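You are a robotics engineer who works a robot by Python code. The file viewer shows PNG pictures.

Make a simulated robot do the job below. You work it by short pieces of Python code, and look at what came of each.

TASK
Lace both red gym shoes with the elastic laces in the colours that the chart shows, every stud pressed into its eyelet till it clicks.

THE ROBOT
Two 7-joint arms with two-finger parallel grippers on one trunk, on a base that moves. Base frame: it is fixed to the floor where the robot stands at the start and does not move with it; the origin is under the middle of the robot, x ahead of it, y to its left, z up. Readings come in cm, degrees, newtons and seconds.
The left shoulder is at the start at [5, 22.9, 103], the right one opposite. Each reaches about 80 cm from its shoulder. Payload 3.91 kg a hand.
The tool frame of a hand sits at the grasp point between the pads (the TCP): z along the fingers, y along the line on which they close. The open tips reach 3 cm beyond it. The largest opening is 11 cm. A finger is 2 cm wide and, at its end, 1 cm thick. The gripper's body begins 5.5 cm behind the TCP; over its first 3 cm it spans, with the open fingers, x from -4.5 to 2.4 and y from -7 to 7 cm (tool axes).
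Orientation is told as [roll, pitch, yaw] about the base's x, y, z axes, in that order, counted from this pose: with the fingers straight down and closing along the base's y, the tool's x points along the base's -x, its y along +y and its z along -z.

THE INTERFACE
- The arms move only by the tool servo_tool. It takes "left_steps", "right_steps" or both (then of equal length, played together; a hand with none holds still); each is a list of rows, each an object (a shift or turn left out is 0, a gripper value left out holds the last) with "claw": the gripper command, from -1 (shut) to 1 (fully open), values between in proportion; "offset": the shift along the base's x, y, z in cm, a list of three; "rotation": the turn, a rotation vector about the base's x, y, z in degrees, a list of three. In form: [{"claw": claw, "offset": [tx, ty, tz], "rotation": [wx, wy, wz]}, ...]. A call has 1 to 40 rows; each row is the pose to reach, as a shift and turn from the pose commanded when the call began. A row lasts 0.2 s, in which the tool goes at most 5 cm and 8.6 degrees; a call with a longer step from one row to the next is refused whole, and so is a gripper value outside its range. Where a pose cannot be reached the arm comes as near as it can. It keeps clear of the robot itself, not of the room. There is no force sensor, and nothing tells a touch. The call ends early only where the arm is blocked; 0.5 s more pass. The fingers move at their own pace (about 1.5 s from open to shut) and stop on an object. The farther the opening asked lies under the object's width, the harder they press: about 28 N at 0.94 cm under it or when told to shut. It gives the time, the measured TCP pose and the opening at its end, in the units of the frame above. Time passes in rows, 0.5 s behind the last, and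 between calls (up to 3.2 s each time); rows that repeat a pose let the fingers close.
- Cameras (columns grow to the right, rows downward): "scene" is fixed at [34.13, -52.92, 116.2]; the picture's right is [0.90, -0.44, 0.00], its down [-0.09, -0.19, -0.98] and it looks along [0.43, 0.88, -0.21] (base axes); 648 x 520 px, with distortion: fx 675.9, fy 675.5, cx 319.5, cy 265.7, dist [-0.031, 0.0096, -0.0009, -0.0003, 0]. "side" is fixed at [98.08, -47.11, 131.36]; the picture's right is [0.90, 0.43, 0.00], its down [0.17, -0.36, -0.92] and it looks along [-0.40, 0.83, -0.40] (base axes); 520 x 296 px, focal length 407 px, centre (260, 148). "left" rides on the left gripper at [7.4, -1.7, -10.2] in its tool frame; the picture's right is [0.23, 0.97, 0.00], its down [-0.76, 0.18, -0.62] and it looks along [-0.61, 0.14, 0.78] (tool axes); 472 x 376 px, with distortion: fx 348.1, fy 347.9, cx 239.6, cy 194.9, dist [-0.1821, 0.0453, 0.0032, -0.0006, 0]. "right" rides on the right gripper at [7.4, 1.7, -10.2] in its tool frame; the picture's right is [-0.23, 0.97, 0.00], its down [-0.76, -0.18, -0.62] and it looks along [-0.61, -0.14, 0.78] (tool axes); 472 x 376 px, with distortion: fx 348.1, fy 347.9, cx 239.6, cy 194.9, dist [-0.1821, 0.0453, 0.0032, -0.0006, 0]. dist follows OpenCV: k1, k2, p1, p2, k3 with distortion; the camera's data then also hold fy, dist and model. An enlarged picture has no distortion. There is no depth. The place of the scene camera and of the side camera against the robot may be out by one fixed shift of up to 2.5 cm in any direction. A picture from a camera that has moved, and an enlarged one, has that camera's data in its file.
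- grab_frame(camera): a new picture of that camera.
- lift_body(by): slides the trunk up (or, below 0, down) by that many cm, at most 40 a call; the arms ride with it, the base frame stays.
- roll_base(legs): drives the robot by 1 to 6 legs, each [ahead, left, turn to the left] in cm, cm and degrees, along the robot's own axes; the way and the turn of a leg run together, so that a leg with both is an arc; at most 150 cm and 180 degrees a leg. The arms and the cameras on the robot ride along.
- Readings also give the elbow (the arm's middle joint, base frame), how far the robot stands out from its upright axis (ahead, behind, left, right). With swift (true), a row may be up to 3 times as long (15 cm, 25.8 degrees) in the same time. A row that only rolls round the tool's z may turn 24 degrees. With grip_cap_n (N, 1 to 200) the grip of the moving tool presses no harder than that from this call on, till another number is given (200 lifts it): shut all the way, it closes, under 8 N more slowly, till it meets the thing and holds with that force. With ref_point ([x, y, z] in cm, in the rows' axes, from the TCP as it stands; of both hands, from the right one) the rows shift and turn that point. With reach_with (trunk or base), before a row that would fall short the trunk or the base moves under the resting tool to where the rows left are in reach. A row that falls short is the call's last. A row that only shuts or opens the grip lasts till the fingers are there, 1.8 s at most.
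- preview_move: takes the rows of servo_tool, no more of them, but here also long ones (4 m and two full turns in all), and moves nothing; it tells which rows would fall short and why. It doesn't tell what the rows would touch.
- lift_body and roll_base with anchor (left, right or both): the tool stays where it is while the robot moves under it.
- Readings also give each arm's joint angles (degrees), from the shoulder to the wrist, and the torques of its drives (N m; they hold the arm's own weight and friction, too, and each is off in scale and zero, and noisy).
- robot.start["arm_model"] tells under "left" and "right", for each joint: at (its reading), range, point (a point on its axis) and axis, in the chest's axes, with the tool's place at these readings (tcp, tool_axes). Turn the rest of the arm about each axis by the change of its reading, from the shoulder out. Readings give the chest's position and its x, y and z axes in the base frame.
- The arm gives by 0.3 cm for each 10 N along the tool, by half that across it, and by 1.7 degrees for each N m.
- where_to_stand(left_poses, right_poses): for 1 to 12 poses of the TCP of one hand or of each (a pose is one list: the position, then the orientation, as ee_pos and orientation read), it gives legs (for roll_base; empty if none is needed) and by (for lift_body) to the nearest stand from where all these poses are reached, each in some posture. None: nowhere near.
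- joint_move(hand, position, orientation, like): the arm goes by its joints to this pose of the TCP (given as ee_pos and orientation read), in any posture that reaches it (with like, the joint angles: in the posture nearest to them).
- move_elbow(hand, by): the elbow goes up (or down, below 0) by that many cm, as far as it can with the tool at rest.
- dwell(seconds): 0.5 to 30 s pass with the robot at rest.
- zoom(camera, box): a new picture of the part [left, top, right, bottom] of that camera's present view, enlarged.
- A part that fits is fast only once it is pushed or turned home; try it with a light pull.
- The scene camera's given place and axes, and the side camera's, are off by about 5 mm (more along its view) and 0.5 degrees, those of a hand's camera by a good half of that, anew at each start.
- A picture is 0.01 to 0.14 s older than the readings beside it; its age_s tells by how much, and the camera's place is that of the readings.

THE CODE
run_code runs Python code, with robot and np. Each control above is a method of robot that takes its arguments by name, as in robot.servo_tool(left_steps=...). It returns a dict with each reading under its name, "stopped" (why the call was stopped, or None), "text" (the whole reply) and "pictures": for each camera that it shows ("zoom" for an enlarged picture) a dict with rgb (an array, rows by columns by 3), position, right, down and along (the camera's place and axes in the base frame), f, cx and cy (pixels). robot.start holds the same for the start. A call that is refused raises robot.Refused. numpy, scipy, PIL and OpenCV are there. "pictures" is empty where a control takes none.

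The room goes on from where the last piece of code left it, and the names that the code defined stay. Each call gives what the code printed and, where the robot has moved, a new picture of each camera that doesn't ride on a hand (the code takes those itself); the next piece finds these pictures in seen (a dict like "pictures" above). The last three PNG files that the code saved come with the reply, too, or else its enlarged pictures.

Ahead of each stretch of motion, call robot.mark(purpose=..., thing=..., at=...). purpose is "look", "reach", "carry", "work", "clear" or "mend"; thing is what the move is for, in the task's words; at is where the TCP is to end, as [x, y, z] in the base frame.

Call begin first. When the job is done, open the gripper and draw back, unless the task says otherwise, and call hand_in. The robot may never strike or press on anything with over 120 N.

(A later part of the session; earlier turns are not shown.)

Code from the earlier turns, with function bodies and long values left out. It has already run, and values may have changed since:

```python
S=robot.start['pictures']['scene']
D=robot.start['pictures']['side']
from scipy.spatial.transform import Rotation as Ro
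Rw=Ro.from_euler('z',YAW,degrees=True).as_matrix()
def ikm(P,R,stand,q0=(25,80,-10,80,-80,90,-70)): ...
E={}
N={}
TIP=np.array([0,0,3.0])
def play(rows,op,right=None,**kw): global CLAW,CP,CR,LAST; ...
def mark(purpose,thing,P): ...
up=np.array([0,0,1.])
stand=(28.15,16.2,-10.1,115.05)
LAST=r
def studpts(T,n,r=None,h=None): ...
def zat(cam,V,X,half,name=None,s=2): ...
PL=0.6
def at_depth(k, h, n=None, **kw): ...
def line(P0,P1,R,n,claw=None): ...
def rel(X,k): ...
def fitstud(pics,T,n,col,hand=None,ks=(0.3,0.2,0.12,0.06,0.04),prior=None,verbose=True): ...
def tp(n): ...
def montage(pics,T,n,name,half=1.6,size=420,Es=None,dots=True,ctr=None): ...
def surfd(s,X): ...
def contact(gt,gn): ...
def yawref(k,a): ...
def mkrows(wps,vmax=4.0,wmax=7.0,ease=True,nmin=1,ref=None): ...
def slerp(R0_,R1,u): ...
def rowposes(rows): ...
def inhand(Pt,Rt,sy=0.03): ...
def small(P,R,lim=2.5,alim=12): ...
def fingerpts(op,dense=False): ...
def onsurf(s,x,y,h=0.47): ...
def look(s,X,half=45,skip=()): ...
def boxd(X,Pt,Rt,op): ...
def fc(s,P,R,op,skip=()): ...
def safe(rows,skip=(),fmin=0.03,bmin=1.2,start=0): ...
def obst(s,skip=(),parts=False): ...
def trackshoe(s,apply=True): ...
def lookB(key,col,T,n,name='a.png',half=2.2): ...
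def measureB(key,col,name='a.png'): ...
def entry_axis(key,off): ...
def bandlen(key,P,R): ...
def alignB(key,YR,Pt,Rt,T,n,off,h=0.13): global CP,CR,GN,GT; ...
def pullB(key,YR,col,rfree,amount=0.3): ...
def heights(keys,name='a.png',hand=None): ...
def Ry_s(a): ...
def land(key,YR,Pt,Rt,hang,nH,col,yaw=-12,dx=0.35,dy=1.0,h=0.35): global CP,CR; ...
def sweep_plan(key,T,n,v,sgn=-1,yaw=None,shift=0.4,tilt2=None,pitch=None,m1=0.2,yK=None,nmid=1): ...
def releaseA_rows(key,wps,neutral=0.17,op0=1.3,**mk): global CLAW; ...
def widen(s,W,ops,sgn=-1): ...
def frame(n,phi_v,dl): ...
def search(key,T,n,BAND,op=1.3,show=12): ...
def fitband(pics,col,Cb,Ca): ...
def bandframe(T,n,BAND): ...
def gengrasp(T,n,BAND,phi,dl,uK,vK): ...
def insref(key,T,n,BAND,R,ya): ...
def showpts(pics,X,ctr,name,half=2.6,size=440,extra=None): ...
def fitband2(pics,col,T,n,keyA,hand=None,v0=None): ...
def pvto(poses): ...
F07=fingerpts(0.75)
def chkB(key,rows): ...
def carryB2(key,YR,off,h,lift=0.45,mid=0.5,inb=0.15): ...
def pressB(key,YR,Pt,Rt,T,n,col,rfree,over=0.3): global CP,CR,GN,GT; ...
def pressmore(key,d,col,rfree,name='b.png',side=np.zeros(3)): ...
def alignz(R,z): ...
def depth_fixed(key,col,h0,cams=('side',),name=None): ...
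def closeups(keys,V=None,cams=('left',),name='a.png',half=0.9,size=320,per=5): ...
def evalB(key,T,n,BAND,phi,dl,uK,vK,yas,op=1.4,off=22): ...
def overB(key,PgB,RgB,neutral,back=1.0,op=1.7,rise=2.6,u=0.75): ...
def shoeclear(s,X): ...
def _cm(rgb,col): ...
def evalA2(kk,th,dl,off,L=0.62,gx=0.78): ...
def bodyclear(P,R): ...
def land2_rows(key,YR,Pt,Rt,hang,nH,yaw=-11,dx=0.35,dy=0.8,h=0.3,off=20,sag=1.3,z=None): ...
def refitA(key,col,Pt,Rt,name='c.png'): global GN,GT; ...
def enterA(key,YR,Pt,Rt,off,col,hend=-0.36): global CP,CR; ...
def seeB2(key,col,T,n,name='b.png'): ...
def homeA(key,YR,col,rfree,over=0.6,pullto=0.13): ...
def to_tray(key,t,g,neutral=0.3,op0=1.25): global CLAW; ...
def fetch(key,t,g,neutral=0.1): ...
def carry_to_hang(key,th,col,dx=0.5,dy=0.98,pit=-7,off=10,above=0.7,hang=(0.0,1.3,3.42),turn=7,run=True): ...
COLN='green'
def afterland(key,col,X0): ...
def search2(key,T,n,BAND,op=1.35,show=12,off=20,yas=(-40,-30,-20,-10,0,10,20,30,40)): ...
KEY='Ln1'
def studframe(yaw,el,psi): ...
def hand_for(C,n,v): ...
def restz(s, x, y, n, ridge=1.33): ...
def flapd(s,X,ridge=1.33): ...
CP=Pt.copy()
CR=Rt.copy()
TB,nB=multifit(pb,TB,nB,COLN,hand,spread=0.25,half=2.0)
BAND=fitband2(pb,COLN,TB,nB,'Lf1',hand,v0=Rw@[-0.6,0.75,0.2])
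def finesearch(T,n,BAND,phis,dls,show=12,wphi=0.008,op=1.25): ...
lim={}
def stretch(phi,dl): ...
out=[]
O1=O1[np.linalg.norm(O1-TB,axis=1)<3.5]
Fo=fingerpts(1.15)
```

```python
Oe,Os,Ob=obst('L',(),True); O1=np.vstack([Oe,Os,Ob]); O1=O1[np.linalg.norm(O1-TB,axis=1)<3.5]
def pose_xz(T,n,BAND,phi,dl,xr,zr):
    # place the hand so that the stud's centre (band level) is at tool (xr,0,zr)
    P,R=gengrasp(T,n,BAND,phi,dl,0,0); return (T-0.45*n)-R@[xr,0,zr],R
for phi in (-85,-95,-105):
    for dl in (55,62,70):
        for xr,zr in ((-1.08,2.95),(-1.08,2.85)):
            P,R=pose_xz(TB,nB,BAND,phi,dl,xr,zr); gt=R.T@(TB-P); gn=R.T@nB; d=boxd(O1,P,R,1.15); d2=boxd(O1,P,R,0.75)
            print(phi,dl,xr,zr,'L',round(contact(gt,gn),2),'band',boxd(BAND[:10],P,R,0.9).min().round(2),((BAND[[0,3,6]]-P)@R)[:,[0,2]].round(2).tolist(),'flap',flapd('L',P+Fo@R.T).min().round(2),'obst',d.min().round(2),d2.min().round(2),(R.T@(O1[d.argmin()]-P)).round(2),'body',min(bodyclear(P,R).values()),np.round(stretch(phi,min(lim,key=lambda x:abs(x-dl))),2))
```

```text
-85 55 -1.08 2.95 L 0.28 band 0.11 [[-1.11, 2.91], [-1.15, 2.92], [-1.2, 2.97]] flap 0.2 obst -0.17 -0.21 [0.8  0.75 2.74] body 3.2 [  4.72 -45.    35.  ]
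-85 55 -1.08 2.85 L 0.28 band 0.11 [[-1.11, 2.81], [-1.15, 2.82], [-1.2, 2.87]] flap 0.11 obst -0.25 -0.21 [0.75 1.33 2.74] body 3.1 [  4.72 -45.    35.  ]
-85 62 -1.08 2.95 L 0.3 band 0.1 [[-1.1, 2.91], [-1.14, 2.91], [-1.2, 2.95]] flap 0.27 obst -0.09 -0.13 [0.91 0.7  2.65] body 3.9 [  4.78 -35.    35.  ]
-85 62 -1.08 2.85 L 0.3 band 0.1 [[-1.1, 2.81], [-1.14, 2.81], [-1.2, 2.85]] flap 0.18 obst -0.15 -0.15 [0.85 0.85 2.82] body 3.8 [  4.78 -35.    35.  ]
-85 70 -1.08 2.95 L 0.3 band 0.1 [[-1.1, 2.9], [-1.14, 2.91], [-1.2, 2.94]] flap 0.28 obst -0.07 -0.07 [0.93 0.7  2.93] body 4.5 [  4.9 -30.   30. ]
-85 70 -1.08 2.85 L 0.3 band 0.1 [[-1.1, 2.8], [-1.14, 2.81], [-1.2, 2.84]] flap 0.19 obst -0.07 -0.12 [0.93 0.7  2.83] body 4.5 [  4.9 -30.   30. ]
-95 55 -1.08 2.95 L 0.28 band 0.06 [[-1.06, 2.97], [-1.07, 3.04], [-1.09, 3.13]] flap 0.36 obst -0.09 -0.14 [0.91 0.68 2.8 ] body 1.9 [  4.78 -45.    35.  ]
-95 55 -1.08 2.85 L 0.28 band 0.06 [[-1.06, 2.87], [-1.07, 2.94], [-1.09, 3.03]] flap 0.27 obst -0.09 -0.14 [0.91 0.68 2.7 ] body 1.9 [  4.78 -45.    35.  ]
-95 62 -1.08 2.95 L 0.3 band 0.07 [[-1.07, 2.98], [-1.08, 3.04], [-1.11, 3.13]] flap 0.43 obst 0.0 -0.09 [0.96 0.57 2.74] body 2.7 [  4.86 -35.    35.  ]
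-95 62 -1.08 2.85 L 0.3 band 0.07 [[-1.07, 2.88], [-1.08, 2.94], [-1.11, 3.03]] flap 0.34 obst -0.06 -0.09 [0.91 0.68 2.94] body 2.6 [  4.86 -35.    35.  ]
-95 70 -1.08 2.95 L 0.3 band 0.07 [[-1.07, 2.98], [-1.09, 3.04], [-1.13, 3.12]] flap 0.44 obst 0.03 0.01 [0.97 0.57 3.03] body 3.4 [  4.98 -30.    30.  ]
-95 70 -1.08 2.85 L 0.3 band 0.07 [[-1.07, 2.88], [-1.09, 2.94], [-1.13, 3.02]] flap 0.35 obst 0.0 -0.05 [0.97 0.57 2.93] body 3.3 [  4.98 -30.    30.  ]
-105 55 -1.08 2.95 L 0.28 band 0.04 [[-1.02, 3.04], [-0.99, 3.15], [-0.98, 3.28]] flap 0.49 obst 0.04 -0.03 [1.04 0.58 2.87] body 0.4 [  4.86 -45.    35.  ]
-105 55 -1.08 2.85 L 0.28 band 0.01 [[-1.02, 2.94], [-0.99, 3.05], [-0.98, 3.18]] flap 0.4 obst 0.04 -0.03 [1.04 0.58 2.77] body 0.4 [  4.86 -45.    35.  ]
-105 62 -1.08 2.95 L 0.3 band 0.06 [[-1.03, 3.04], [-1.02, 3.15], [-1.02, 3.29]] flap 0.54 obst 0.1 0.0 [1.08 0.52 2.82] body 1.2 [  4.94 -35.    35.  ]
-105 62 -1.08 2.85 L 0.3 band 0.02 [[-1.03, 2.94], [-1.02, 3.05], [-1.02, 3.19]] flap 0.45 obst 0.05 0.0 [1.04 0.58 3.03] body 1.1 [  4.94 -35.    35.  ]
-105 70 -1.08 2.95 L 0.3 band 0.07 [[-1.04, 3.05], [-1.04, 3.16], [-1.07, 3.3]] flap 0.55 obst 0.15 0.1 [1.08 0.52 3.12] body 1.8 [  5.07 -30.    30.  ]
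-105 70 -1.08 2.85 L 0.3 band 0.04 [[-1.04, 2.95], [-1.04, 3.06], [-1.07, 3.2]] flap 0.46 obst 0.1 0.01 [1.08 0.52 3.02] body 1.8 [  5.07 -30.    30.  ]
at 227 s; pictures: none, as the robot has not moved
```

```python
Ca=E['Lf1']+0.39*N['Lf1']
def restpose(x,chord=4.08,ang=32):
    ys=np.arange(63.0,65.0,0.01); Cs=np.array([onsurf('L',x,y,0.6) for y in ys]); i=np.abs(np.linalg.norm(Cs-Ca,axis=1)-chord).argmin(); C=Cs[i]; q=Rw.T@C
    e=1e-2; ns=np.array([surfd('L',C+e*v)[0]-surfd('L',C-e*v)[0] for v in np.eye(3)]); ns/=np.linalg.norm(ns)
    vb=Ca+0.45*up-C; vb/=np.linalg.norm(vb); vb=vb+0.08*up; vb/=np.linalg.norm(vb)
    u1=ns-vb*(ns@vb); c=np.linalg.norm(u1); u1/=c; u2=np.cross(vb,u1); u2*=np.sign(-u2[0]); s_=np.sin(np.radians(ang))/c
    n=s_*u1+np.sqrt(1-s_*s_)*u2
    return C+0.45*n,n,np.array([C+d*vb for d in np.linspace(0.45,3,22)]),ns
for x in (69.95,70.6,71.2):
    T,n,Bd,ns=restpose(x); print('x',x,Rw.T@(T-0.45*n),'n',Rw.T@n,'root',Rw.T@bandframe(T,n,Bd)[0],'ns',Rw.T@ns)
    finesearch(T,n,Bd,(-70,-80,-90,-110,-115,-120,-125),(40,50,60),show=9,wphi=0.006)
```

```text
x 69.95 [69.95 63.65 88.59] n [-0.71 -0.43  0.56] root [-0.31  0.9   0.29] ns [ 0.22 -0.64  0.74]
1.16 -125.00 50.00 -0.58 0.04 0.48 0.17 0.25 0.19 0.31 -43.70 6.10 0.80
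1.15 -125.00 60.00 -0.58 -0.04 0.50 0.15 0.24 0.36 0.30 -43.20 19.90 1.10
1.13 -120.00 50.00 -0.58 0.04 0.48 0.13 0.21 0.22 0.31 -39.80 6.20 1.30
1.10 -120.00 60.00 -0.70 0.04 0.56 0.12 0.20 0.36 0.29 -38.90 19.10 1.70
1.06 -115.00 50.00 -0.58 0.04 0.48 0.10 0.17 0.20 0.31 -36.00 5.90 1.80
1.04 -115.00 60.00 -0.64 0.04 0.50 0.11 0.18 0.45 0.26 -34.60 18.10 2.40
0.99 -110.00 50.00 -0.64 0.12 0.44 0.09 0.15 0.16 0.29 -32.20 5.50 2.30
0.96 -110.00 60.00 -0.64 0.04 0.50 0.08 0.14 0.40 0.26 -30.40 17.00 3.00
0.82 -115.00 40.00 -0.70 0.42 0.30 0.21 0.26 0.11 0.23 -36.10 -6.40 1.50
x 70.6 [70.6  63.93 88.65] n [-0.68 -0.54  0.49] root [-0.47  0.84  0.28] ns [ 0.24 -0.54  0.81]
1.16 -125.00 50.00 -0.58 0.04 0.48 0.17 0.25 0.19 0.31 -43.80 9.70 0.90
1.15 -125.00 60.00 -0.58 -0.04 0.50 0.15 0.24 0.23 0.30 -41.30 22.80 1.50
1.13 -120.00 50.00 -0.58 0.04 0.48 0.13 0.21 0.22 0.31 -40.00 8.70 1.50
1.10 -120.00 60.00 -0.70 0.04 0.56 0.12 0.20 0.30 0.29 -37.20 21.00 2.20
1.06 -115.00 50.00 -0.58 0.04 0.48 0.10 0.17 0.24 0.31 -36.30 7.50 2.10
1.05 -125.00 40.00 -0.70 0.30 0.40 0.19 0.26 0.13 0.31 -44.70 -4.20 0.50
1.04 -115.00 60.00 -0.64 0.04 0.50 0.11 0.18 0.40 0.26 -33.10 19.10 2.90
1.02 -120.00 40.00 -0.70 0.30 0.40 0.16 0.23 0.11 0.31 -41.50 -4.40 0.90
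0.99 -110.00 50.00 -0.58 0.04 0.48 0.07 0.13 0.16 0.31 -32.60 6.20 2.70
x 71.2 [71.2  64.33 88.72] n [-0.58 -0.65  0.49] root [-0.61  0.75  0.26] ns [ 0.27 -0.4   0.87]
1.16 -125.00 50.00 -0.58 0.04 0.48 0.17 0.25 0.23 0.31 -40.80 17.70 1.80
1.15 -125.00 60.00 -0.58 -0.04 0.50 0.15 0.24 0.30 0.30 -36.30 29.10 2.50
1.13 -120.00 50.00 -0.58 0.04 0.48 0.13 0.21 0.30 0.31 -37.30 15.70 2.50
1.10 -120.00 60.00 -0.70 0.04 0.56 0.12 0.20 0.36 0.29 -32.60 26.40 3.20
1.10 -120.00 40.00 -0.70 0.30 0.40 0.16 0.23 0.18 0.31 -40.90 3.70 1.70
1.06 -115.00 50.00 -0.58 0.04 0.48 0.10 0.17 0.36 0.31 -33.80 13.60 3.10
1.06 -115.00 40.00 -0.70 0.30 0.40 0.13 0.19 0.19 0.31 -37.90 2.30 2.30
1.04 -115.00 60.00 -0.64 0.04 0.50 0.11 0.18 0.46 0.26 -28.90 23.80 3.90
1.03 -125.00 40.00 -0.70 0.30 0.40 0.19 0.26 0.12 0.31 -44.00 4.90 1.20
at 227 s; pictures: none, as the robot has not moved
```

```python
import inspect
Pt,Rt,TB,nB,v,pb=lookB(KEY,COLN,TB,nB,'a.png',half=3.2)
BAND=fitband2(pb,COLN,TB,nB,'Lf1',(Pt,Rt,LAST['left_opening']),v0=up)
from PIL import Image
Image.fromarray(zat('scene',S,[TB],110)['rgb']).save('b.png')
Image.fromarray(zat('side',D,[TB],60)['rgb']).save('c.png')
```

```text
shoe L [-0.11 -0.02 -0.01 -0.09  0.07  0.39] n [4, 1] maxres 1.1
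loc Ln0 Ln1 Ln3 Ln4 ex [-0.01 -0.01 -0.12] sd [0.03 0.03 0.04] maxres 1.3 true-cmd [ 0.01 -0.06  0.05] [0.17 0.05 0.1 ]
B [69.13 63.48 88.76] yaw -47 elev 19 band [-0.48  0.75  0.46] inl 101 in tool [ 0.29 -0.92  4.48] [ 0.98  0.2  -0.08]
[(np.float64(-0.407), 49), (np.float64(-0.407), 48), (np.float64(-0.404), 47), (np.float64(-0.301), -89), (np.float64(-0.097), -54)] [ 0.85 -0.05  0.33  0.28 -0.71]
at 227 s; pictures: a.png, b.png, c.png
```

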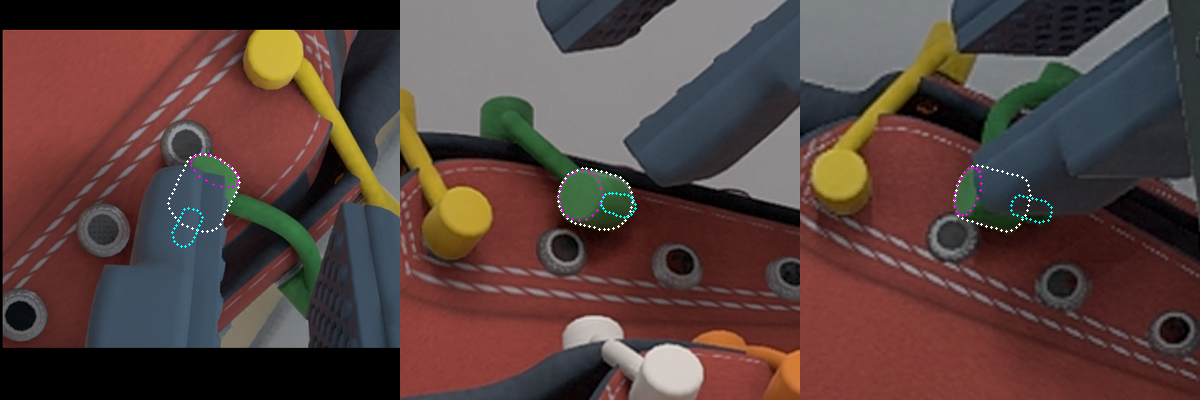

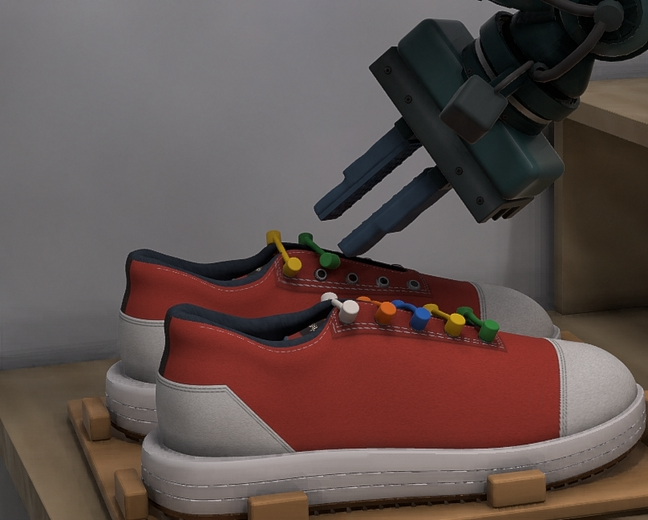

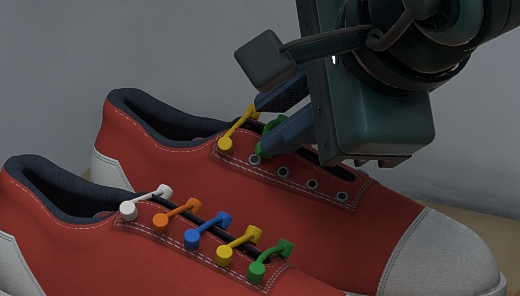

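```python
print(Rw.T@E['Ln1'],Rw.T@N['Ln1'],Rw.T@E['Lf1'],Rw.T@N['Lf1'])
out=finesearch(TB,nB,BAND) if False else None
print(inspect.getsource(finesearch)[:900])
for ph,dl,uK,vK in [(-100,63,-0.58,0.07),(-105,60,-0.58,0.07),(-95,63,-0.6,0.05),(-100,63,-0.62,0.03),(-110,60,-0.62,0.05),(-100,58,-0.58,0.07)]:
    P,R=evalB(KEY,TB,nB,BAND,ph,dl,uK,vK,[],op=1.25); print('    ',bodyclear(P,R),ikm(P,R,stand,LAST['left_joint angles'])[0],'move',R.T@(P+R@TIP-CP-CR@TIP),np.degrees(Ro.from_matrix(R@CR.T).magnitude()))
```

```text
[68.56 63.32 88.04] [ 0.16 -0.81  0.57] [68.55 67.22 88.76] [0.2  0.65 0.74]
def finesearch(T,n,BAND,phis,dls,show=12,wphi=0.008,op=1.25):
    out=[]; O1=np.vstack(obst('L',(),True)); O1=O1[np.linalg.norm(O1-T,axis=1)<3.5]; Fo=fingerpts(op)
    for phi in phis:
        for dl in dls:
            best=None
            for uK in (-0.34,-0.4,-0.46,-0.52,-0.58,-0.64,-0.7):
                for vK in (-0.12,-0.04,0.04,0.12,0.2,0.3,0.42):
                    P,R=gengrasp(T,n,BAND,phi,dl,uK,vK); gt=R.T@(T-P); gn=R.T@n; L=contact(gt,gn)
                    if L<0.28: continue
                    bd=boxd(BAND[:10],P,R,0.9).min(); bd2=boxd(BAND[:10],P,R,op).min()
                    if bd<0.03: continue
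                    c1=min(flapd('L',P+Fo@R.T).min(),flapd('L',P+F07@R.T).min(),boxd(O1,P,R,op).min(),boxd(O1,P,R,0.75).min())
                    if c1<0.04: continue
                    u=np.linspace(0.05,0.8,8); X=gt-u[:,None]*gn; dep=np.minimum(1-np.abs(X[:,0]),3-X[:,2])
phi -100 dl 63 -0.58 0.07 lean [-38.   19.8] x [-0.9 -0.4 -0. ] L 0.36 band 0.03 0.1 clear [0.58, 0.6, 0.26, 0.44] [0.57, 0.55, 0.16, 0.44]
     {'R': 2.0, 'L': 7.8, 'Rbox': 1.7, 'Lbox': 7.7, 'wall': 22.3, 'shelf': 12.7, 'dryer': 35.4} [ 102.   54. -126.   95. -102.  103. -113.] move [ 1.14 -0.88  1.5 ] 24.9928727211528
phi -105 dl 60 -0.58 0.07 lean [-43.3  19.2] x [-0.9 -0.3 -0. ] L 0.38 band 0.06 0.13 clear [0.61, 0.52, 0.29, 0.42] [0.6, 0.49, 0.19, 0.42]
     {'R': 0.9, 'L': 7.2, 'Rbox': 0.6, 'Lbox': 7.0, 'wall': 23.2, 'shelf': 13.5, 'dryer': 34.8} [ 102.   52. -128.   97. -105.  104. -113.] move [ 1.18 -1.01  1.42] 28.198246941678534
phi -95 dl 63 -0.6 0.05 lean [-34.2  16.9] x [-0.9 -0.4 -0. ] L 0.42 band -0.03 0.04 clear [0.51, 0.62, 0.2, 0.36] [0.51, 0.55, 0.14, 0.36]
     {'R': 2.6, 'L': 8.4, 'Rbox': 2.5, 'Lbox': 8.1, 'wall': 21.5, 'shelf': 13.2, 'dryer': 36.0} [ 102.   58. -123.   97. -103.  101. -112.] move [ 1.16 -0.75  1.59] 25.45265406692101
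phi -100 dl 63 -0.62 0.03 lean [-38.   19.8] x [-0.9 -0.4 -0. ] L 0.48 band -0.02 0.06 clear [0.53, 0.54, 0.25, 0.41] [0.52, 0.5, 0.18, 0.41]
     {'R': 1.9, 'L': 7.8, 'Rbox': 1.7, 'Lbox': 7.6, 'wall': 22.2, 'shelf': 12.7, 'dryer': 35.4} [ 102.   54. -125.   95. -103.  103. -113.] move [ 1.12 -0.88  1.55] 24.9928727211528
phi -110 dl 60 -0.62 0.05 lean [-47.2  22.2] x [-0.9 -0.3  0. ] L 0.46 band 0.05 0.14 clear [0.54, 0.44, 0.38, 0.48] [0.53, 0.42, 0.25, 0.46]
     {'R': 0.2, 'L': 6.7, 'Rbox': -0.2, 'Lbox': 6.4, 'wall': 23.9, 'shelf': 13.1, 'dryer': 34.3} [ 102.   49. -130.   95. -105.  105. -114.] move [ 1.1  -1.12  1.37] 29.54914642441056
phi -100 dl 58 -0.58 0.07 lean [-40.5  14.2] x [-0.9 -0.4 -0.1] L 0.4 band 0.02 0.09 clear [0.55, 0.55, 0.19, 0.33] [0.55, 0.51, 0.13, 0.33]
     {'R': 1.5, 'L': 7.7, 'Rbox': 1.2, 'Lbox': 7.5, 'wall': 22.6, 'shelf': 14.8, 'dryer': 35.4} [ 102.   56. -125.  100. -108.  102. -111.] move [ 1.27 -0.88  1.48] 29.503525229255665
at 227 s; pictures: none, as the robot has not moved
```

```python
PgB,RgB=gengrasp(TB,nB,BAND,-101,63,-0.59,0.06)
CP,CR=Pt.copy(),Rt.copy()
Pa=PgB-0.55*RgB[:,2]
Rm=slerp(CR,RgB,0.65); Km=PgB+RgB@TIP-1.15*RgB[:,2]+0.3*((CP+CR@TIP-PgB-RgB@TIP)@RgB*[1,1,0])@RgB.T
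rows,op=mkrows([(Km-Rm@TIP,Rm,1.5),(Pa,RgB,1.3)],vmax=0.8,wmax=6)
OB=np.vstack([studpts(TB,nB),BAND]); rb=np.r_[np.zeros(len(OB)-len(BAND)),np.full(len(BAND),0.15)]
print('to band/free stud',[round(float((boxd(OB,P,R,max(0.74,(r_['claw']+1)*5.5))-rb).min()),2) for (P,R),r_ in zip(rowposes(rows),rows)])
safe(rows)
print(bodyclear(PgB,RgB),fc('L',PgB,RgB,1.3),contact(RgB.T@(TB-PgB),RgB.T@nB))
```

```text
to band/free stud [0.95, 0.8, 0.62, 0.44, 0.31]
5 rows; least clearance finger-shoe, finger-studs, body-shoe, room [1.13 0.53 2.2  4.3 ] every row is in reach
{'R': 1.8, 'L': 7.7, 'Rbox': 1.6, 'Lbox': 7.5, 'wall': 22.4, 'shelf': 12.6, 'dryer': 35.2} [0.58, 0.58, 0.29, 0.45] 0.4
at 227 s; pictures: scene, side
```

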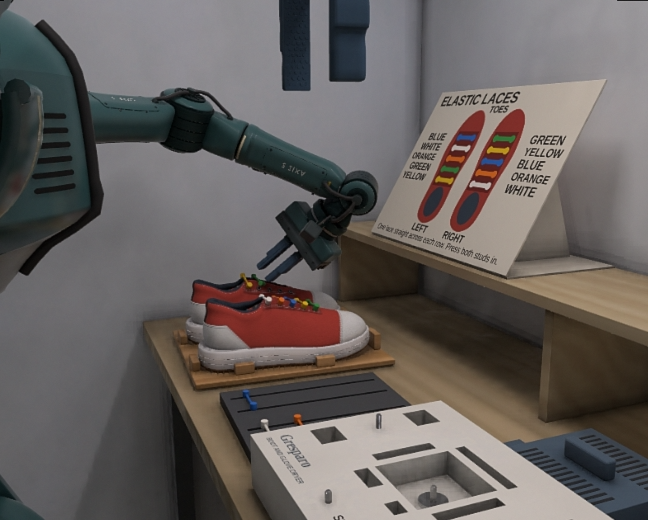

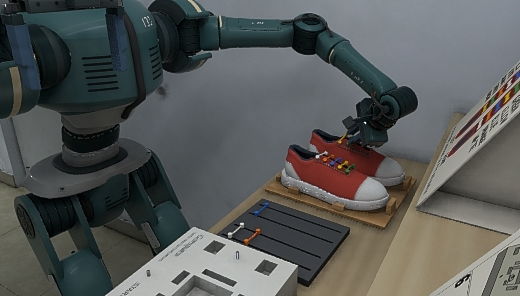

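```python
mark('reach','green lace: its second stud',PgB)
play(rows,op)
Pt,Rt,TB,nB,v,pb=lookB(KEY,COLN,TB,nB,'a.png',half=1.8)
print(Rt.T@(PgB-Pt),Ro.from_matrix(Rt.T@RgB).as_rotvec(degrees=True))
```

```text
t 228.3 rows 5 stop None | read-cmd [-0.24  0.1  -0.07] [-0.05 -0.07 -0.48] open 1.27 q [97.6, 54.3, -121.8, 95.1, -104.9, 103.6, -112.7] elbow [60.41, 58.35, 118.21]
shoe L [-0.11 -0.02  0.   -0.08  0.14  0.39] n [3, 2] maxres 0.5
loc Ln0 Rf0 Lf0 Rf1 ex [-0.01  0.03  0.05] sd [0.03 0.03 0.06] maxres 1.1 true-cmd [-0.08  0.08 -0.05] [-0.15 -0.05 -0.45]
B [69.22 63.51 88.65] yaw -50 elev 20 band [-0.45  0.78  0.44] inl 28 in tool [-0.58 -0.09  3.32] [ 0.9   0.04 -0.44]
[-0.06 -0.04  0.44] [-0.16  0.31 -0.33]
at 228 s; pictures: scene, side, a.png
```

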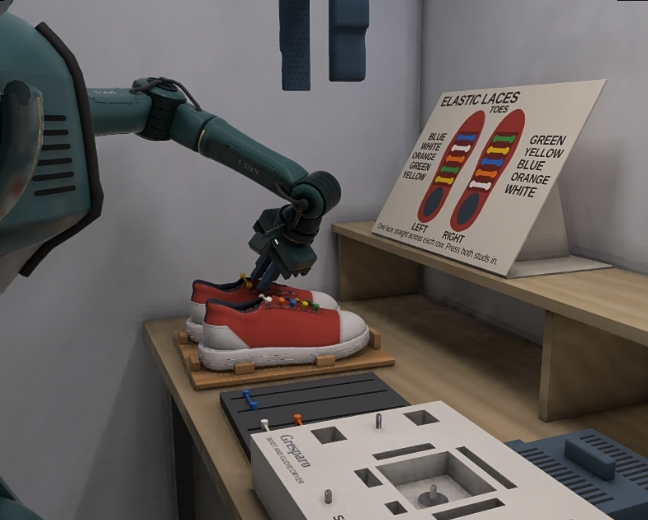

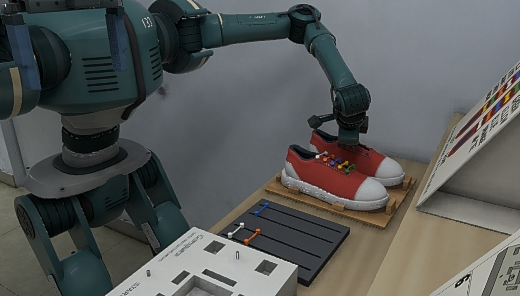

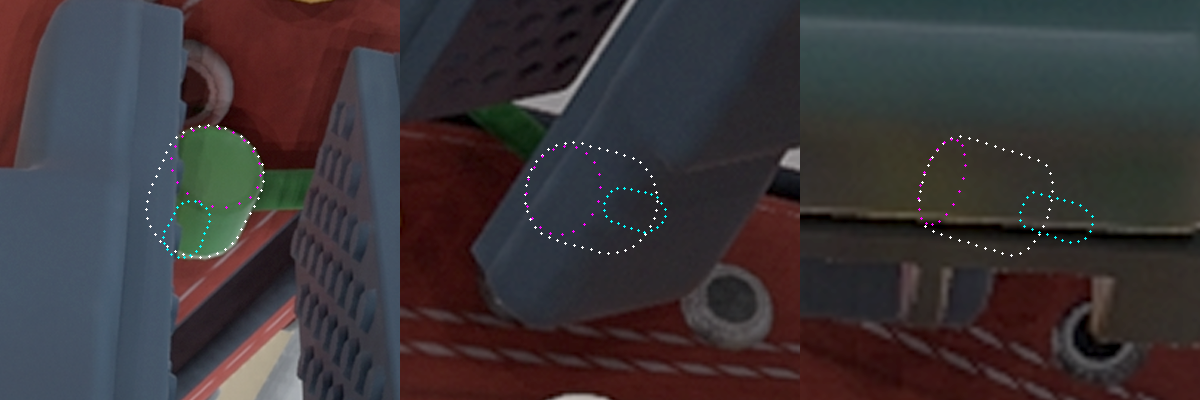

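```python
P=Pt+Rt@np.array([-0.08,-0.08,0.47]); R=RgB
CP,CR=Pt.copy(),Rt.copy(); small(P,R,0.8,3)
rows=line(CP,P,R,2); rows+=[dict(rows[-1]),dict(rows[-1],claw=-1.0)]
r=play(rows,0.0)
GT=R.T@(TB-P); GT[1]=0; GN=R.T@nB
Pt,Rt,T_,n_,pb,e=measureB(KEY,COLN)
```

```text
t 229.5 rows 4 stop None | read-cmd [-0.13 -0.    0.05] [-0.18  0.    0.11] open 0.78 q [97.1, 54.5, -122.0, 94.5, -105.1, 103.1, -112.7] elbow [60.45, 58.52, 117.87]
shoe L [-0.11 -0.02  0.   -0.07  0.14  0.39] n [3, 2] maxres 0.5
loc Ln0 Rf0 Lf0 Rf1 ex [ 0.07  0.03 -0.02] sd [0.03 0.03 0.06] maxres 1.0 true-cmd [-0.01  0.1  -0.03] [-0.16  0.    0.1 ]
inl 22 in tool [-0.53 -0.    2.82] [ 0.91 -0.   -0.42] was [-0.52  0.    2.84] [ 0.9   0.05 -0.44] tip rel [ 1.53  0.68 -0.36] axis [-39.  -67.3] eyelet [-53.7  16.1]
at 230 s; pictures: scene, side, a.png
```

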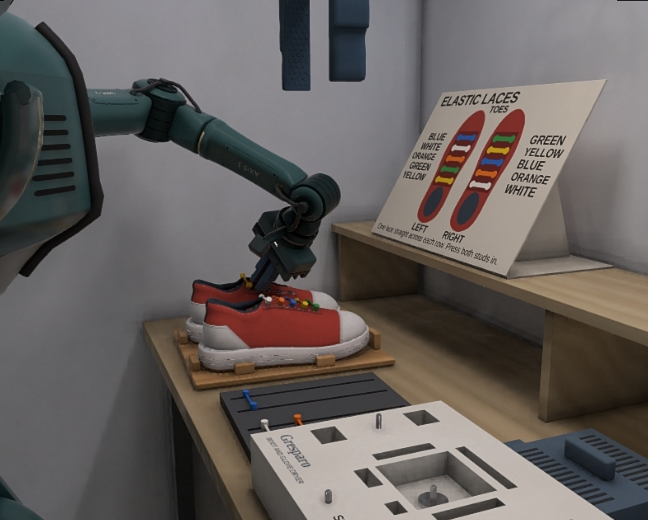

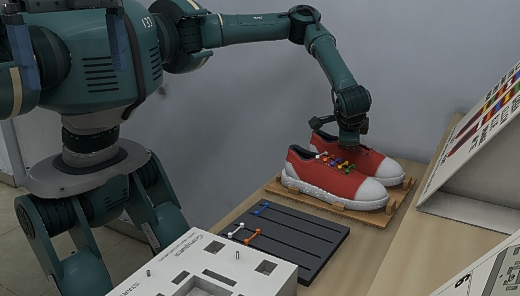

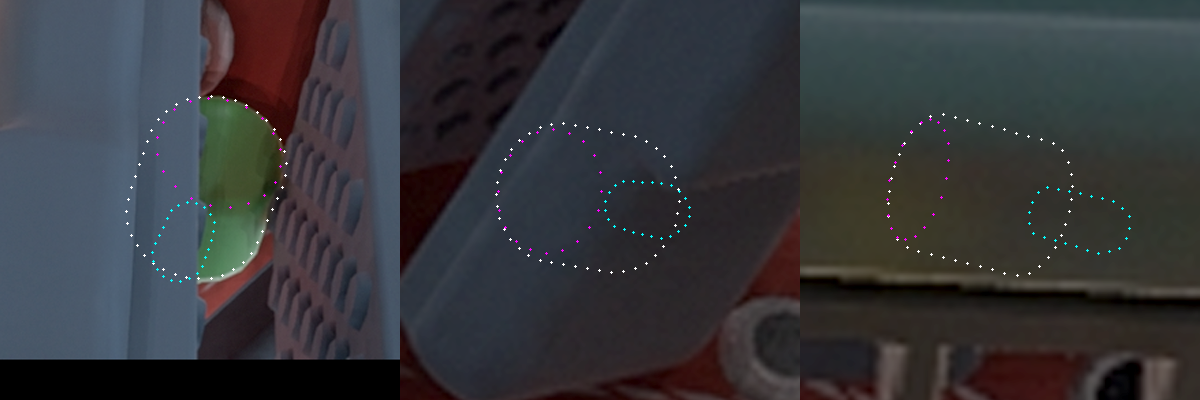

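```python
GT=Rt.T@(T_-Pt); GN=Rt.T@n_; CP,CR=Pt.copy(),Rt.copy()
print(GT,GN,np.degrees(np.arctan2(GN[0],-GN[2])),contact(GT,GN),bandlen(KEY,CP,CR))
Image.fromarray(zat('left',robot.grab_frame(camera='left')['pictures']['left'],[T_-0.45*n_],32)['rgb']).save('a.png')
for eff in (-25,-30,-35,-40,-45):
    YR=yawref(KEY,eff)
    for off in (20,25,30,35):
        P1,R1=at_depth(KEY,0.14,n=entry_axis(KEY,off),roll_ref=YR); b=bodyclear(P1,R1); q=ikm(P1,R1,stand,LAST['left_joint angles'])
        print(eff,off,'lean',tp(-R1[:,2]),'chord',round(bandlen(KEY,P1,R1),2),'str',round(bandlen(KEY,P1,R1)+0.52*(1-np.cos(np.radians(101+eff))),2),fc('L',P1,R1,0.76,(KEY,)),{k:b[k] for k in ('R','L','wall','shelf')},q[0],q[1])
    P1,R1=at_depth(KEY,-PL-0.08,roll_ref=YR); b=bodyclear(P1,R1); q=ikm(P1,R1,stand,LAST['left_joint angles'])
    print(eff,'seat','lean',tp(-R1[:,2]),'chord',round(bandlen(KEY,P1,R1),2),fc('L',P1,R1,0.76,(KEY,)),{k:b[k] for k in ('R','L','wall','shelf')},q[0],q[1])
```

```text
[-0.53 -0.    2.82] [ 0.91 -0.   -0.42] 65.33780214414695 0.36 3.967074133141072
-25 20 lean [28.5 27.9] chord 4.89 str 5.29 [1.06, 1.17, 0.52, 0.88] {'R': 9.3, 'L': 6.0, 'wall': 7.1, 'shelf': 7.5} [  93.   63. -114.   58.  -50.  101. -106.] 0.0
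-25 25 lean [33.  28.2] chord 4.82 str 5.21 [0.97, 1.12, 0.54, 0.83] {'R': 9.2, 'L': 5.8, 'wall': 5.4, 'shelf': 7.8} [  91.   63. -114.   54.  -46.  103. -110.] 0.0
-25 30 lean [37.5 28.5] chord 4.74 str 5.13 [0.86, 1.07, 0.56, 0.79] {'R': 9.1, 'L': 5.5, 'wall': 3.8, 'shelf': 8.2} [  90.   62. -114.   51.  -42.  104. -115.] 0.0
-25 35 lean [42.1 28.9] chord 4.65 str 5.05 [0.77, 1.02, 0.58, 0.75] {'R': 8.9, 'L': 5.4, 'wall': 2.2, 'shelf': 8.6} [  88.   62. -114.   47.  -37.  106. -119.] 0.0
-25 seat lean [11.  27.1] chord 4.56 [0.47, 0.47, 0.24, 0.6] {'R': 9.2, 'L': 6.4, 'wall': 13.8, 'shelf': 7.1} [  96.   62. -115.   68.  -65.   99.  -89.] 0.0
-30 20 lean [27.1 32.5] chord 4.89 str 5.25 [1.03, 1.21, 0.6, 0.92] {'R': 9.0, 'L': 6.1, 'wall': 7.6, 'shelf': 6.0} [  93.   59. -118.   53.  -48.  105. -110.] 0.0
-30 25 lean [31.4 32.8] chord 4.82 str 5.17 [0.94, 1.16, 0.62, 0.87] {'R': 8.9, 'L': 5.8, 'wall': 5.9, 'shelf': 6.4} [  92.   58. -117.   50.  -45.  106. -115.] 0.0
-30 30 lean [35.8 33.1] chord 4.74 str 5.09 [0.84, 1.1, 0.64, 0.83] {'R': 8.9, 'L': 5.6, 'wall': 4.3, 'shelf': 6.7} [  90.   58. -117.   46.  -41.  108. -119.] 0.0
-30 35 lean [40.3 33.6] chord 4.65 str 5.0 [0.75, 1.04, 0.65, 0.79] {'R': 8.7, 'L': 5.2, 'wall': 2.8, 'shelf': 7.2} [  88.   58. -117.   42.  -36.  109. -123.] 0.0
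-30 seat lean [10.3 31.7] chord 4.56 [0.47, 0.47, 0.3, 0.64] {'R': 8.7, 'L': 5.8, 'wall': 14.3, 'shelf': 5.5} [  96.   58. -118.   63.  -63.  102.  -93.] 0.0
-35 20 lean [25.4 36.9] chord 4.89 str 5.2 [1.01, 1.25, 0.69, 0.97] {'R': 8.6, 'L': 5.8, 'wall': 8.3, 'shelf': 4.7} [  93.   54. -121.   48.  -47.  108. -115.] 0.0
-35 25 lean [29.6 37.2] chord 4.82 str 5.13 [0.92, 1.2, 0.71, 0.92] {'R': 8.6, 'L': 5.8, 'wall': 6.6, 'shelf': 5.0} [  91.   54. -121.   44.  -43.  110. -119.] 0.0
-35 30 lean [33.8 37.6] chord 4.74 str 5.05 [0.82, 1.13, 0.72, 0.88] {'R': 8.6, 'L': 5.6, 'wall': 5.0, 'shelf': 5.4} [  89.   54. -121.   41.  -40.  111. -123.] 0.0
-35 35 lean [38.2 38. ] chord 4.65 str 4.96 [0.73, 1.07, 0.74, 0.82] {'R': 8.5, 'L': 5.3, 'wall': 3.5, 'shelf': 5.8} [  87.   54. -120.   37.  -36.  113. -128.] 0.0
-35 seat lean [ 9.4 36.2] chord 4.56 [0.47, 0.49, 0.35, 0.7] {'R': 8.2, 'L': 5.2, 'wall': 14.8, 'shelf': 4.1} [  96.   53. -122.   58.  -60.  105.  -98.] 0.0
-40 20 lean [23.4 41.2] chord 4.89 str 5.16 [0.99, 1.3, 0.78, 1.03] {'R': 8.2, 'L': 5.3, 'wall': 9.1, 'shelf': 3.4} [  92.   50. -124.   42.  -46.  112. -120.] 0.0
-40 25 lean [27.4 41.4] chord 4.82 str 5.09 [0.89, 1.24, 0.79, 0.99] {'R': 8.3, 'L': 5.4, 'wall': 7.5, 'shelf': 3.7} [  90.   50. -124.   39.  -43.  114. -124.] 0.0
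-40 30 lean [31.5 41.8] chord 4.74 str 5.0 [0.79, 1.18, 0.81, 0.92] {'R': 8.4, 'L': 5.5, 'wall': 5.9, 'shelf': 4.1} [  89.   49. -126.   35.  -37.  115. -129.] 0.0
-40 35 lean [35.8 42.2] chord 4.65 str 4.92 [0.71, 1.11, 0.82, 0.86] {'R': 8.3, 'L': 5.3, 'wall': 4.4, 'shelf': 4.5} [  92.   46. -147.   31.  -18.  115. -138.] 0.03
-40 seat lean [ 8.3 40.6] chord 4.56 [0.47, 0.53, 0.43, 0.77] {'R': 7.6, 'L': 4.5, 'wall': 15.3, 'shelf': 2.9} [  95.   49. -125.   52.  -58.  108. -103.] 0.0
-45 20 lean [21.2 45.2] chord 4.89 str 5.12 [0.97, 1.35, 0.88, 1.1] {'R': 7.9, 'L': 4.9, 'wall': 10.0, 'shelf': 2.2} [  91.   45. -132.   37.  -41.  115. -126.] 0.0
-45 25 lean [25.  45.4] chord 4.82 str 5.05 [0.87, 1.29, 0.88, 1.04] {'R': 8.0, 'L': 5.0, 'wall': 8.4, 'shelf': 2.5} [  93.   43. -144.   33.  -29.  115. -133.] 0.01
-45 30 lean [29.  45.7] chord 4.74 str 4.97 [0.78, 1.23, 0.9, 0.98] {'R': 8.1, 'L': 5.1, 'wall': 6.9, 'shelf': 2.9} [  93.   43. -147.   33.  -24.  115. -137.] 0.43
-45 35 lean [33.  46.2] chord 4.65 str 4.88 [0.69, 1.16, 0.91, 0.91] {'R': 8.0, 'L': 5.2, 'wall': 5.4, 'shelf': 3.3} [  92.   45. -147.   34.  -21.  115. -140.] 0.94
-45 seat lean [ 6.9 45. ] chord 4.56 [0.47, 0.58, 0.51, 0.85] {'R': 6.7, 'L': 3.8, 'wall': 15.9, 'shelf': 1.7} [  93.   45. -127.   46.  -57.  112. -108.] 0.0
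at 230 s; pictures: a.png
```

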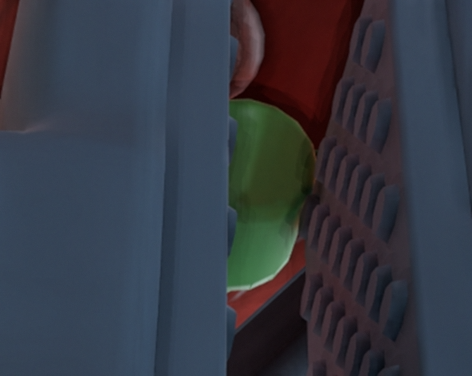

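```python
YR=yawref(KEY,-35)
wps,ref=carryB2(KEY,YR,33,0.24,lift=0.4,mid=0.5); rows,op=mkrows(wps,vmax=0.8,ref=ref); o=chkB(KEY,rows)
safe(rows,(KEY,))
for P,R in rowposes(rows): print(tp(-R[:,2]),min(bodyclear(P,R).values()),ikm(P,R,stand,LAST['left_joint angles'])[0],rel(P+R@(GT-1.5*GN),KEY))
```

```text
finger, pin-surf, pin-obst, head-surf, band
[[0.3  0.23 0.79 0.17 4.08]
 [0.57 0.35 0.82 0.35 4.21]
 [0.78 0.38 0.8  0.46 4.33]
 [0.92 0.39 0.83 0.56 4.43]
 [0.93 0.39 0.62 0.64 4.53]
 [0.92 0.4  0.41 0.71 4.61]
 [0.92 0.41 0.3  0.77 4.67]
 [0.92 0.42 0.24 0.81 4.7 ]
 [0.91 0.43 0.2  0.81 4.72]
 [0.89 0.44 0.19 0.79 4.72]
 [0.88 0.44 0.17 0.76 4.7 ]
 [0.84 0.44 0.18 0.73 4.69]]
12 rows; least clearance finger-shoe, finger-studs, body-shoe, room [0.74 0.29 2.7  4.1 ] every row is in reach
[-34.8  22.7] 2.5 [ 103.   54. -125.   92.  -98.  103. -114.] [ 1.53  0.81 -0.15]
[-29.8  25.2] 3.5 [ 103.   54. -125.   88.  -94.  102. -116.] [ 1.52  0.83 -0.02]
[-23.9  27.7] 4.5 [ 103.   54. -124.   84.  -88.  102. -117.] [1.42 0.77 0.04]
[-17.1  30. ] 5.3 [ 102.   54. -124.   79.  -82.  102. -118.] [1.21 0.71 0.09]
[-9.8 31.9] 5.9 [ 102.   54. -123.   74.  -76.  103. -120.] [0.94 0.64 0.13]
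[-2.2 33.6] 5.2 [ 101.   55. -123.   69.  -70.  104. -121.] [0.66 0.57 0.16]
[ 5.5 35. ] 4.7 [  99.   55. -122.   63.  -64.  105. -123.] [0.46 0.51 0.19]
[12.9 36. ] 4.4 [  97.   55. -122.   57.  -58.  106. -124.] [0.32 0.43 0.22]
[20.  36.8] 4.4 [  95.   55. -122.   52.  -52.  108. -125.] [0.2  0.35 0.24]
[26.4 37.3] 4.8 [  93.   54. -121.   47.  -46.  109. -125.] [0.11 0.28 0.24]
[32.  37.7] 4.9 [  90.   54. -121.   42.  -41.  111. -126.] [0.04 0.21 0.24]
[36.5 37.8] 4.1 [  88.   54. -121.   39.  -37.  113. -126.] [-0.    0.15  0.24]
at 230 s; pictures: scene, side
```

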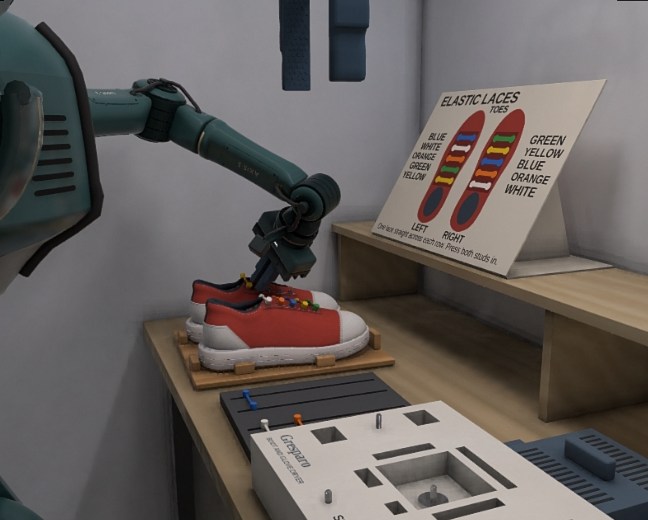

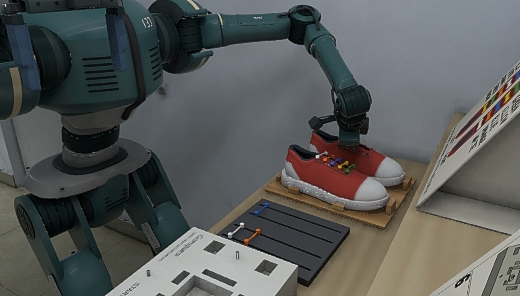

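```python
wps,ref=carryB2(KEY,YR,32,0.24,lift=0.4,mid=0.5); rows,op=mkrows(wps,vmax=0.8,ref=ref); safe(rows,(KEY,))
mark('carry','green lace: second stud to its eyelet',wps[-1][0])
rfree=play(rows,0.0)
Pt,Rt,T_,n_,pb,e=measureB(KEY,COLN)
```

```text
12 rows; least clearance finger-shoe, finger-studs, body-shoe, room [0.74 0.29 2.7  4.4 ] every row is in reach
t 232.5 rows 12 stop None | read-cmd [0.08 0.01 0.06] [ 0.13  0.32 -0.14] open 0.78 q [79.6, 54.7, -102.4, 38.3, -48.8, 114.2, -122.6] elbow [60.23, 58.3, 112.83]
shoe L [-0.12 -0.04  0.   -0.1   0.12  0.44] n [4, 4] maxres 0.9
loc Ln3 ex [ 0.05 -0.1   0.01] sd [0.04 0.03 0.12] maxres 0.1 true-cmd [ 0.06 -0.04 -0.09] [ 0.29  0.22 -0.04]
inl 68 in tool [-0.37  0.01  2.71] [ 0.93 -0.03 -0.38] was [-0.53 -0.    2.82] [ 0.91 -0.   -0.42] tip rel [0.07 0.27 0.3 ] axis [-25.8   6.7] eyelet [-53.7  16.2]
at 236 s; pictures: scene, side, a.png
```

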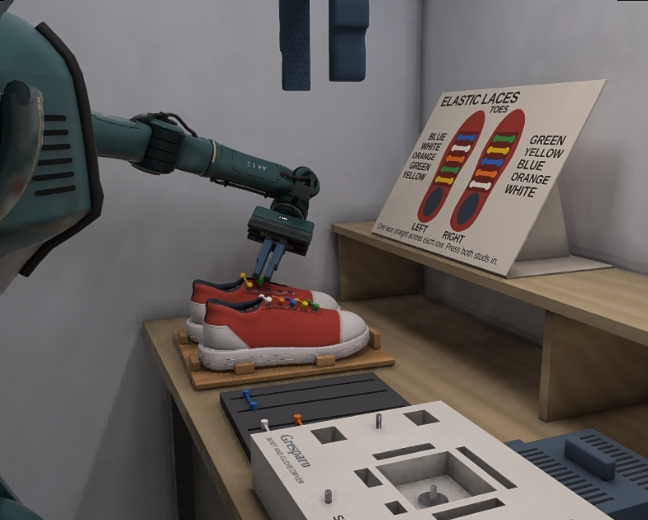

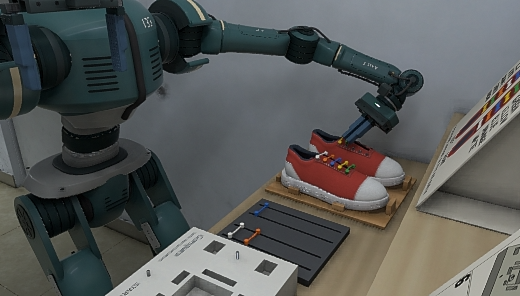

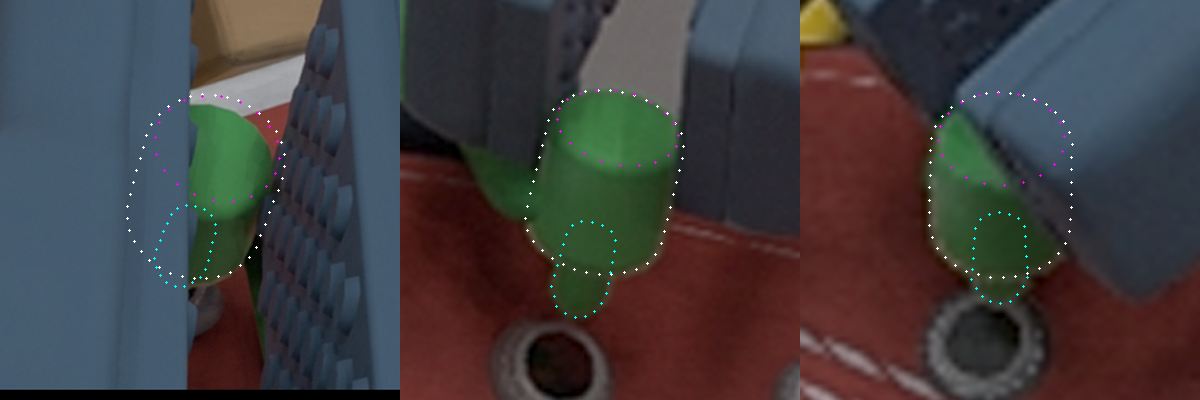

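```python
T2,n2=fitstud(pb[1:],T_,n_,COLN,hand=(Pt,Rt,0.78),ks=(0.08,0.05,0.04))
print(rel(T2-1.5*n2,KEY),tp(n2),Rt.T@(T2-Pt),Rt.T@n2)
T3,n3=fitstud(pb[:1],Pt+Rt@GT,Rt@GN,COLN,hand=(Pt,Rt,0.78),ks=(0.1,0.06,0.04),prior=inhand(Pt,Rt,0.06))
print(Rt.T@(T3-Pt),Rt.T@n3)
montage(pb[1:],T2,n2,'a.png',half=1.6,size=600)
```

```text
fit T [76.22 53.31 89.79] n [ 0.05 -0.45  0.89] tilt/pitch [-26.   7.] edges [(19, 14), (15, 8)] inliers 59
[0.07 0.27 0.31] [-26.   7.] [-0.36  0.    2.72] [ 0.93 -0.03 -0.38]
fit T [76.24 53.38 89.66] n [ 0.09 -0.39  0.92] tilt/pitch [-22.    8.4] edges [(11, 0)] inliers 18
[-0.5  -0.01  2.75] [ 0.9  -0.02 -0.44]
at 236 s; pictures: a.png
```

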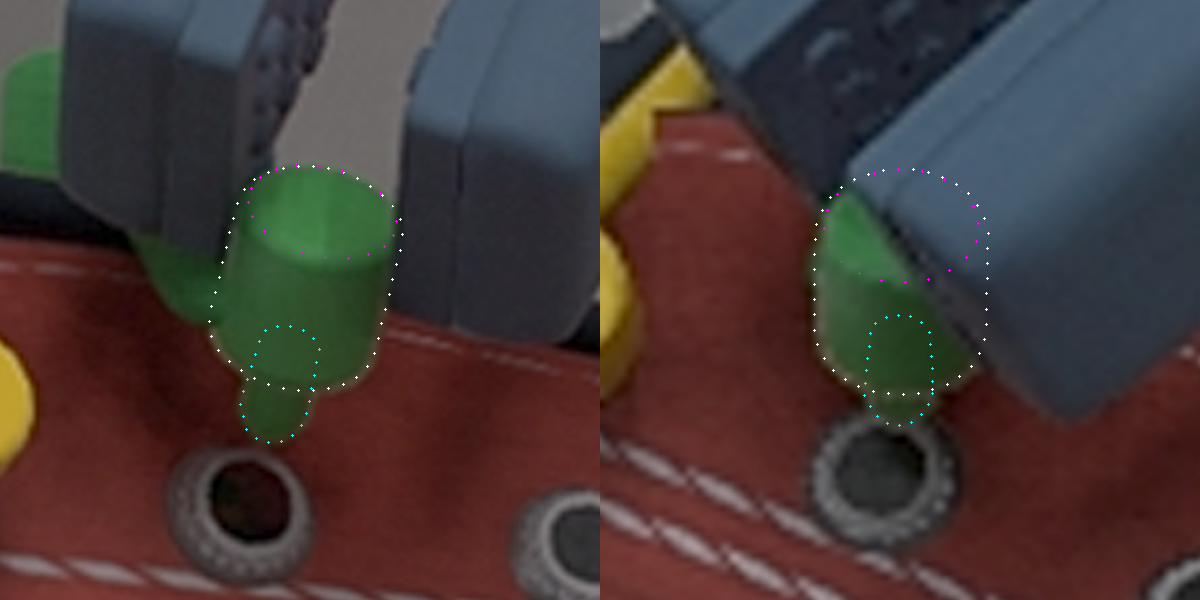

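```python
rfree=alignB(KEY,YR,Pt,Rt,T2,n2,off=28,h=0.12)
def measure2(key,col,name='a.png',half=1.6):
    trackshoe(key[0]); V,Pt,Rt,pb,hand=look(key[0],E[key]+1.0*N[key],45,(key,))
    T,n=fitstud(pb[1:],CP+CR@GT,CR@GN,col,hand=hand,ks=(0.2,0.12,0.08,0.05,0.04),verbose=False)
    print('inl',fitstud.inl,'in tool',Rt.T@(T-Pt),Rt.T@n,'was',GT,GN,'tip rel',rel(T-1.5*n,key),'axis',tp(n),'eyelet',tp(N[key]))
    montage(pb,T,n,name,half=half,size=500); return Pt,Rt,T,n,pb
Pt,Rt,T_,n_,pb=measure2(KEY,COLN)
```

```text
band 4.74 -> 4.75 [0.66, 0.95, 0.6, 0.78] {'R': 8.4, 'L': 5.3, 'Rbox': 7.3, 'Lbox': 4.2, 'wall': 4.7, 'shelf': 5.3, 'dryer': 50.3}
t 240.2 rows 2 stop None | read-cmd [-0.17 -0.15  0.11] [-0.14 -0.09 -0.01] open 0.77 q [79.3, 54.5, -102.6, 38.3, -49.2, 114.1, -123.0] elbow [60.09, 58.25, 112.66]
shoe L [-0.15 -0.05  0.01 -0.13  0.15  0.36] n [4, 4] maxres 1.0
loc Ln3 ex [0.01 0.   0.  ] sd [0.04 0.03 0.12] maxres 0.0 true-cmd [-0.05  0.03 -0.  ] [-0.37 -0.05 -0.09]
inl 50 in tool [-0.41  0.02  2.7 ] [ 0.92 -0.02 -0.4 ] was [-0.36  0.    2.72] [ 0.93 -0.03 -0.38] tip rel [-0.   -0.02  0.07] axis [-24.6   6.7] eyelet [-53.7  16.1]
at 240 s; pictures: scene, side, a.png
```

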